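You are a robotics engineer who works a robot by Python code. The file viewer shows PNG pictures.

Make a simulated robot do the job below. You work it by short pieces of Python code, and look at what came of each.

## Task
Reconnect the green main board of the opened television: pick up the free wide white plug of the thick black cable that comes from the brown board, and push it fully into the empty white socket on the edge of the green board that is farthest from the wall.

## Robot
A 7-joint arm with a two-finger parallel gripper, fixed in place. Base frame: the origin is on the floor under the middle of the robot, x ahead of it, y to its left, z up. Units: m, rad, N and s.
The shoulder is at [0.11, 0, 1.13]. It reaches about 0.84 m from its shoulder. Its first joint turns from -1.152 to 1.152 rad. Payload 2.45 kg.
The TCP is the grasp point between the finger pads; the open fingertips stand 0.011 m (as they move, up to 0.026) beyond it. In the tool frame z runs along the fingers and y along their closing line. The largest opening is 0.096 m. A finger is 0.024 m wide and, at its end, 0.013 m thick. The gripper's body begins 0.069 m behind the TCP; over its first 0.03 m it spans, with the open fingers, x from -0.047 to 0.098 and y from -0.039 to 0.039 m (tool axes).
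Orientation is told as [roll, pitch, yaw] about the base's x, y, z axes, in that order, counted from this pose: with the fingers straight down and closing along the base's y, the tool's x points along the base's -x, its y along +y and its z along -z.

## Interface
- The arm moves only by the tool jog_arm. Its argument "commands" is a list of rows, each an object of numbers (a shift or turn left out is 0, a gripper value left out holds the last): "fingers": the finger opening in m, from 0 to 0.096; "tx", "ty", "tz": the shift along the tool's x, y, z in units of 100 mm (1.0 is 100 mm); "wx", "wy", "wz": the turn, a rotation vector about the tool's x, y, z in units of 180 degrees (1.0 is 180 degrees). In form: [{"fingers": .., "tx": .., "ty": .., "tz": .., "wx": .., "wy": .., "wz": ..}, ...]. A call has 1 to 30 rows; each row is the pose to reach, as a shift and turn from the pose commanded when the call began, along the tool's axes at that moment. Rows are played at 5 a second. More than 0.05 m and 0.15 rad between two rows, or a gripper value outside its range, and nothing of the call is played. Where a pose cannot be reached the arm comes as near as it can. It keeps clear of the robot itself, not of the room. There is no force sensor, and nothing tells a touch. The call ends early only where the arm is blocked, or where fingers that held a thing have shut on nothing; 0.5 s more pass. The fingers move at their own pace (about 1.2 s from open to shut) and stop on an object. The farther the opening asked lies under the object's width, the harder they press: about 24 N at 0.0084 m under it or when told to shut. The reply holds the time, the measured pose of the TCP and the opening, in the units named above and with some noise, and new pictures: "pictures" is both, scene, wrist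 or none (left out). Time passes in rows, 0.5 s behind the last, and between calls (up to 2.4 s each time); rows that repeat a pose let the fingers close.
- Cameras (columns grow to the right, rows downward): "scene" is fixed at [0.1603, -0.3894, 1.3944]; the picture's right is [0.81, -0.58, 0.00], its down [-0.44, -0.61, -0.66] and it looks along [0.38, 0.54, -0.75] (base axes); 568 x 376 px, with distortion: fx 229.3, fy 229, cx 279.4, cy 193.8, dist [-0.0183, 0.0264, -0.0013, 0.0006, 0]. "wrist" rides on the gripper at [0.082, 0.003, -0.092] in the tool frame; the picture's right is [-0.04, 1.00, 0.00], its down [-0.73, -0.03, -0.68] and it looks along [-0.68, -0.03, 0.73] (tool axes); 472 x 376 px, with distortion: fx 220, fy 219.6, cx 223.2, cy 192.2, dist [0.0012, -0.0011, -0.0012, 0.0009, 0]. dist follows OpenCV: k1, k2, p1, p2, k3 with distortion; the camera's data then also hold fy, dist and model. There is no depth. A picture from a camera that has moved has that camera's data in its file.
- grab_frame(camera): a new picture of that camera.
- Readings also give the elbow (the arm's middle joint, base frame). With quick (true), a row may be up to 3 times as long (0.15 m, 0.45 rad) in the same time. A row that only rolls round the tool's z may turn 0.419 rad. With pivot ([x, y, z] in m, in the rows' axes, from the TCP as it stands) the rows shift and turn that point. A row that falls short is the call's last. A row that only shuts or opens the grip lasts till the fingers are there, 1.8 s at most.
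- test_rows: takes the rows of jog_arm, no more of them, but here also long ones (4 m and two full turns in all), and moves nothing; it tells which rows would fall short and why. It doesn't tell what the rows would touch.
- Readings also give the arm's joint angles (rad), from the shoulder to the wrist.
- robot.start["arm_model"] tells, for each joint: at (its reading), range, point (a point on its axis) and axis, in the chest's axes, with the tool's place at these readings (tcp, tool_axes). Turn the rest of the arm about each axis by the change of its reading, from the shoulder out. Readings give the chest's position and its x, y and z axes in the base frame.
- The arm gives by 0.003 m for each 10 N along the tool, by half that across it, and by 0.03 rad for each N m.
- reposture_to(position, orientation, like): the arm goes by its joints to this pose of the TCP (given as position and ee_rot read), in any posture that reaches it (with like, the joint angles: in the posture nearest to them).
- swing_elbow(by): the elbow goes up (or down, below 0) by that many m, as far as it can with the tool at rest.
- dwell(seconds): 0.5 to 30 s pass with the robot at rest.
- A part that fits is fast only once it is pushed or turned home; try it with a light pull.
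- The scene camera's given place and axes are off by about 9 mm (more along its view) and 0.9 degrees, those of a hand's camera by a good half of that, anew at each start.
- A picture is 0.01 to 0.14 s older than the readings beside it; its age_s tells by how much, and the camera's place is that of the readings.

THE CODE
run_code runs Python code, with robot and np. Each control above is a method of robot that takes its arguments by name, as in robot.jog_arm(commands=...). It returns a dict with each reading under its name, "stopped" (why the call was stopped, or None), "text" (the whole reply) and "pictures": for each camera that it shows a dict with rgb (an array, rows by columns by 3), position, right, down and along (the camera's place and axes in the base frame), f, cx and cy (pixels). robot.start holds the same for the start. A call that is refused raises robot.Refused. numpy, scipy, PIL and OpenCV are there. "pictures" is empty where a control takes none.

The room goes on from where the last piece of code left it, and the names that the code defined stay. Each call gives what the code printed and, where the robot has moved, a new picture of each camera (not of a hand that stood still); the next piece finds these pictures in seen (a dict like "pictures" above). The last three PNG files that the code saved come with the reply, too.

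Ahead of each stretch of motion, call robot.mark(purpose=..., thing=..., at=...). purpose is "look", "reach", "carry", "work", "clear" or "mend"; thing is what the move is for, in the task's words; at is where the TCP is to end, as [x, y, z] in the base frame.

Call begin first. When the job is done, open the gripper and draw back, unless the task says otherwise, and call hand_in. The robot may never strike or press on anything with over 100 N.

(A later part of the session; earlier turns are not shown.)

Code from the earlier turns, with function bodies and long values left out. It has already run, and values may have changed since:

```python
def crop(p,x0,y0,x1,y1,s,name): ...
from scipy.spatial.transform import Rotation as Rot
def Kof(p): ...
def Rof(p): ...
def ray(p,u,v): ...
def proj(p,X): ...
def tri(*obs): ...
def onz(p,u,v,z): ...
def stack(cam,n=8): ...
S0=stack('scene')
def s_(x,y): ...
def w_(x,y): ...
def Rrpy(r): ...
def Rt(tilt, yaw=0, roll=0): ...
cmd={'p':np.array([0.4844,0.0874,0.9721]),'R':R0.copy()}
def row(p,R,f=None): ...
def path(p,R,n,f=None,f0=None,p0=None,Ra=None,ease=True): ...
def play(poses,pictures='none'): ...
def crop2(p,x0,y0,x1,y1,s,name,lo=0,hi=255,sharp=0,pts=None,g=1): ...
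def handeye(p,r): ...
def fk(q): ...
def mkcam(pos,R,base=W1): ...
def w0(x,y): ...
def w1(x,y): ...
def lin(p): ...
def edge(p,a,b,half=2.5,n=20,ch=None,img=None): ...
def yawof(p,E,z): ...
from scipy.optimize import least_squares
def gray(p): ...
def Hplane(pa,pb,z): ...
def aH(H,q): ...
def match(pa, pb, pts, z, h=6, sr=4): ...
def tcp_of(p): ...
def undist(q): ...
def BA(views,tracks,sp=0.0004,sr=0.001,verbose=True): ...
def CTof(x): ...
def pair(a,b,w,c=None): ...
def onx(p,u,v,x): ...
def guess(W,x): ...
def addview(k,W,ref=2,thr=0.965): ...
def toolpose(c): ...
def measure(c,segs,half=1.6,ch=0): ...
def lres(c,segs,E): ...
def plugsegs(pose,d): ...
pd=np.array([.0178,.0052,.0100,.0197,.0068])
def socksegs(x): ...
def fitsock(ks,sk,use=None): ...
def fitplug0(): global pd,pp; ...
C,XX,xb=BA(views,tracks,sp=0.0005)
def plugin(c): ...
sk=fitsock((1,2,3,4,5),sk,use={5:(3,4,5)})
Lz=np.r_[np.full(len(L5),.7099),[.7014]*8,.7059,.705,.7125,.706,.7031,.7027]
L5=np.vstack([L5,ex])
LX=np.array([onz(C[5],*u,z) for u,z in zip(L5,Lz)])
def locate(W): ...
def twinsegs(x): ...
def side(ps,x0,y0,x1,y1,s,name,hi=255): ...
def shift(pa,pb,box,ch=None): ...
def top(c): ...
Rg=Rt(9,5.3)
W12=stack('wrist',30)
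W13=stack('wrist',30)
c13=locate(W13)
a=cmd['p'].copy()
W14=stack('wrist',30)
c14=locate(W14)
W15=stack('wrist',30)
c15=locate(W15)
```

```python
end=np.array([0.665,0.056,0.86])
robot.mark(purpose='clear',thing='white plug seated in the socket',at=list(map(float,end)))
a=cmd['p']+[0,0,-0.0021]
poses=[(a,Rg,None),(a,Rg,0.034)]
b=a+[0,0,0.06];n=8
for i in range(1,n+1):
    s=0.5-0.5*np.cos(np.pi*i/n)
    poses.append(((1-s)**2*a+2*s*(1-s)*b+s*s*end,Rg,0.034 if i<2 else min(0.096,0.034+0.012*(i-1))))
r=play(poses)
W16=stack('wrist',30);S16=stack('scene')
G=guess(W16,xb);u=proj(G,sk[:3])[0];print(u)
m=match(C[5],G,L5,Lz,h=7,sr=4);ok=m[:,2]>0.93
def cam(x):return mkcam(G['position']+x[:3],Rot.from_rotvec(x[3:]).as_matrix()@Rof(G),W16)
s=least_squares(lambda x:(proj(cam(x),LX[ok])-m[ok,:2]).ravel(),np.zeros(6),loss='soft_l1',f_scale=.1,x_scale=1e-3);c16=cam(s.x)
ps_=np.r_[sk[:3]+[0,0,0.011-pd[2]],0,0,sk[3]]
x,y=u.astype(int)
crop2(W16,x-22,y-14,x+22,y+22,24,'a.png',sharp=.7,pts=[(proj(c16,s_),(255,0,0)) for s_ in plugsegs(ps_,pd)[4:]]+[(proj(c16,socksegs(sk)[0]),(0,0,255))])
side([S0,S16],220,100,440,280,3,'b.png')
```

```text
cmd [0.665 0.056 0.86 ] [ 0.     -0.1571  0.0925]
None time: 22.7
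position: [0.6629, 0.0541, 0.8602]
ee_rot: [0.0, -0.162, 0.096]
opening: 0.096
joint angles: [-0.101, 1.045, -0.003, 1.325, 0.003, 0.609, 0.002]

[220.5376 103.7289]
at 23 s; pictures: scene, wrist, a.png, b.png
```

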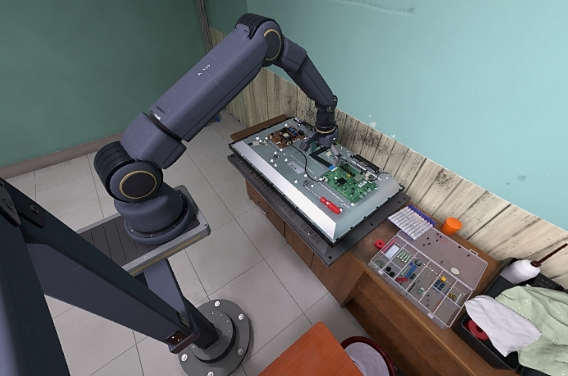

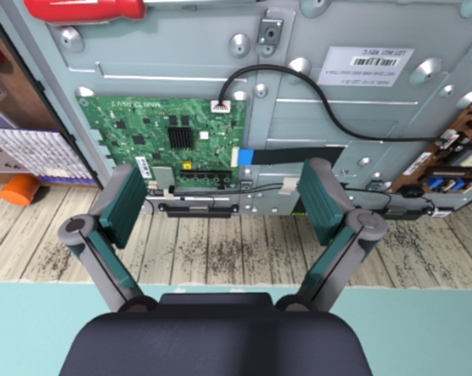

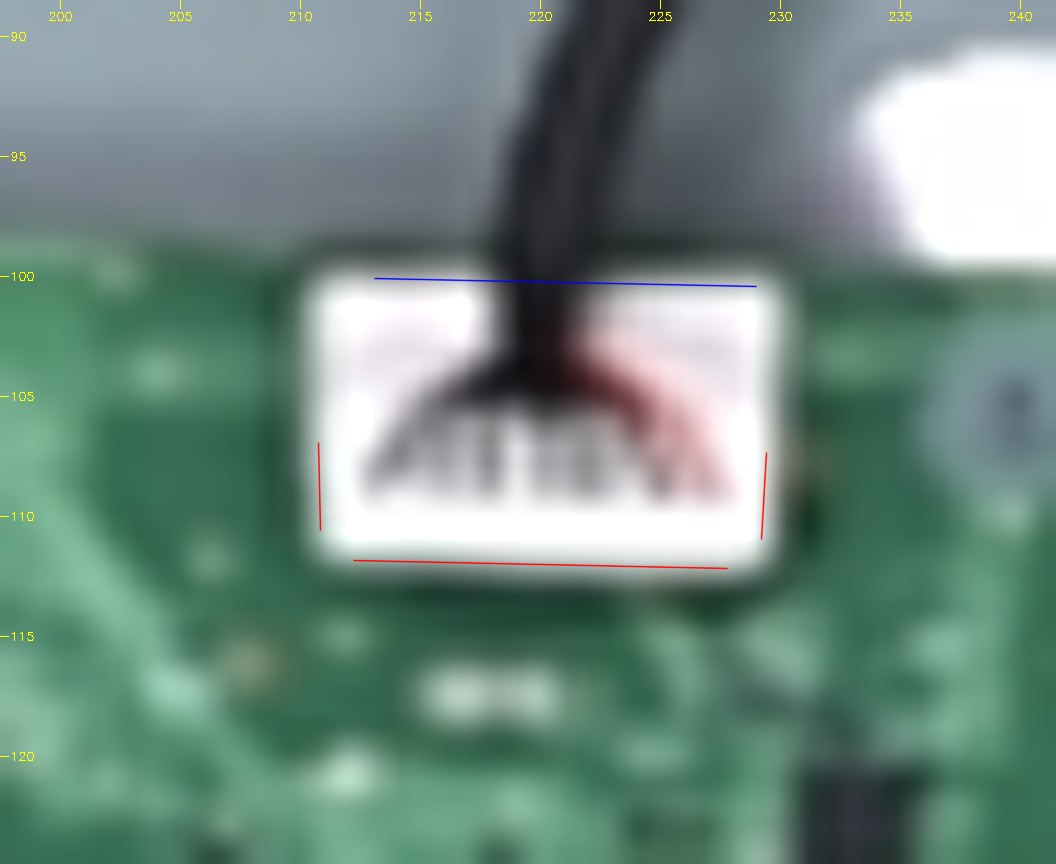

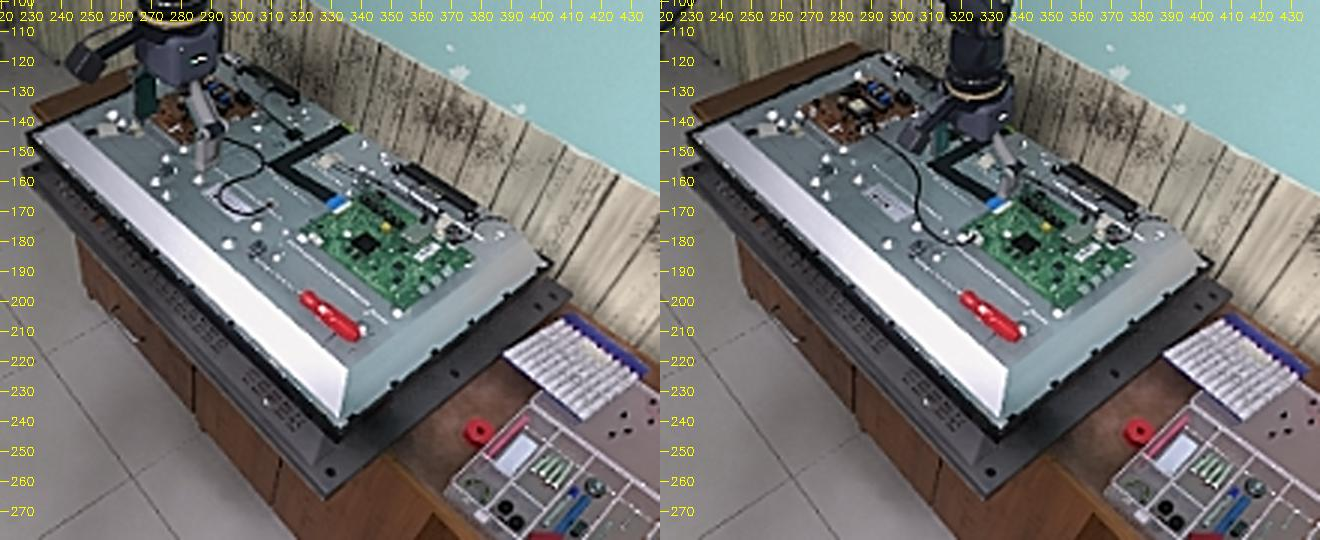

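Request:
hand_in()

```text
Handed in.
```

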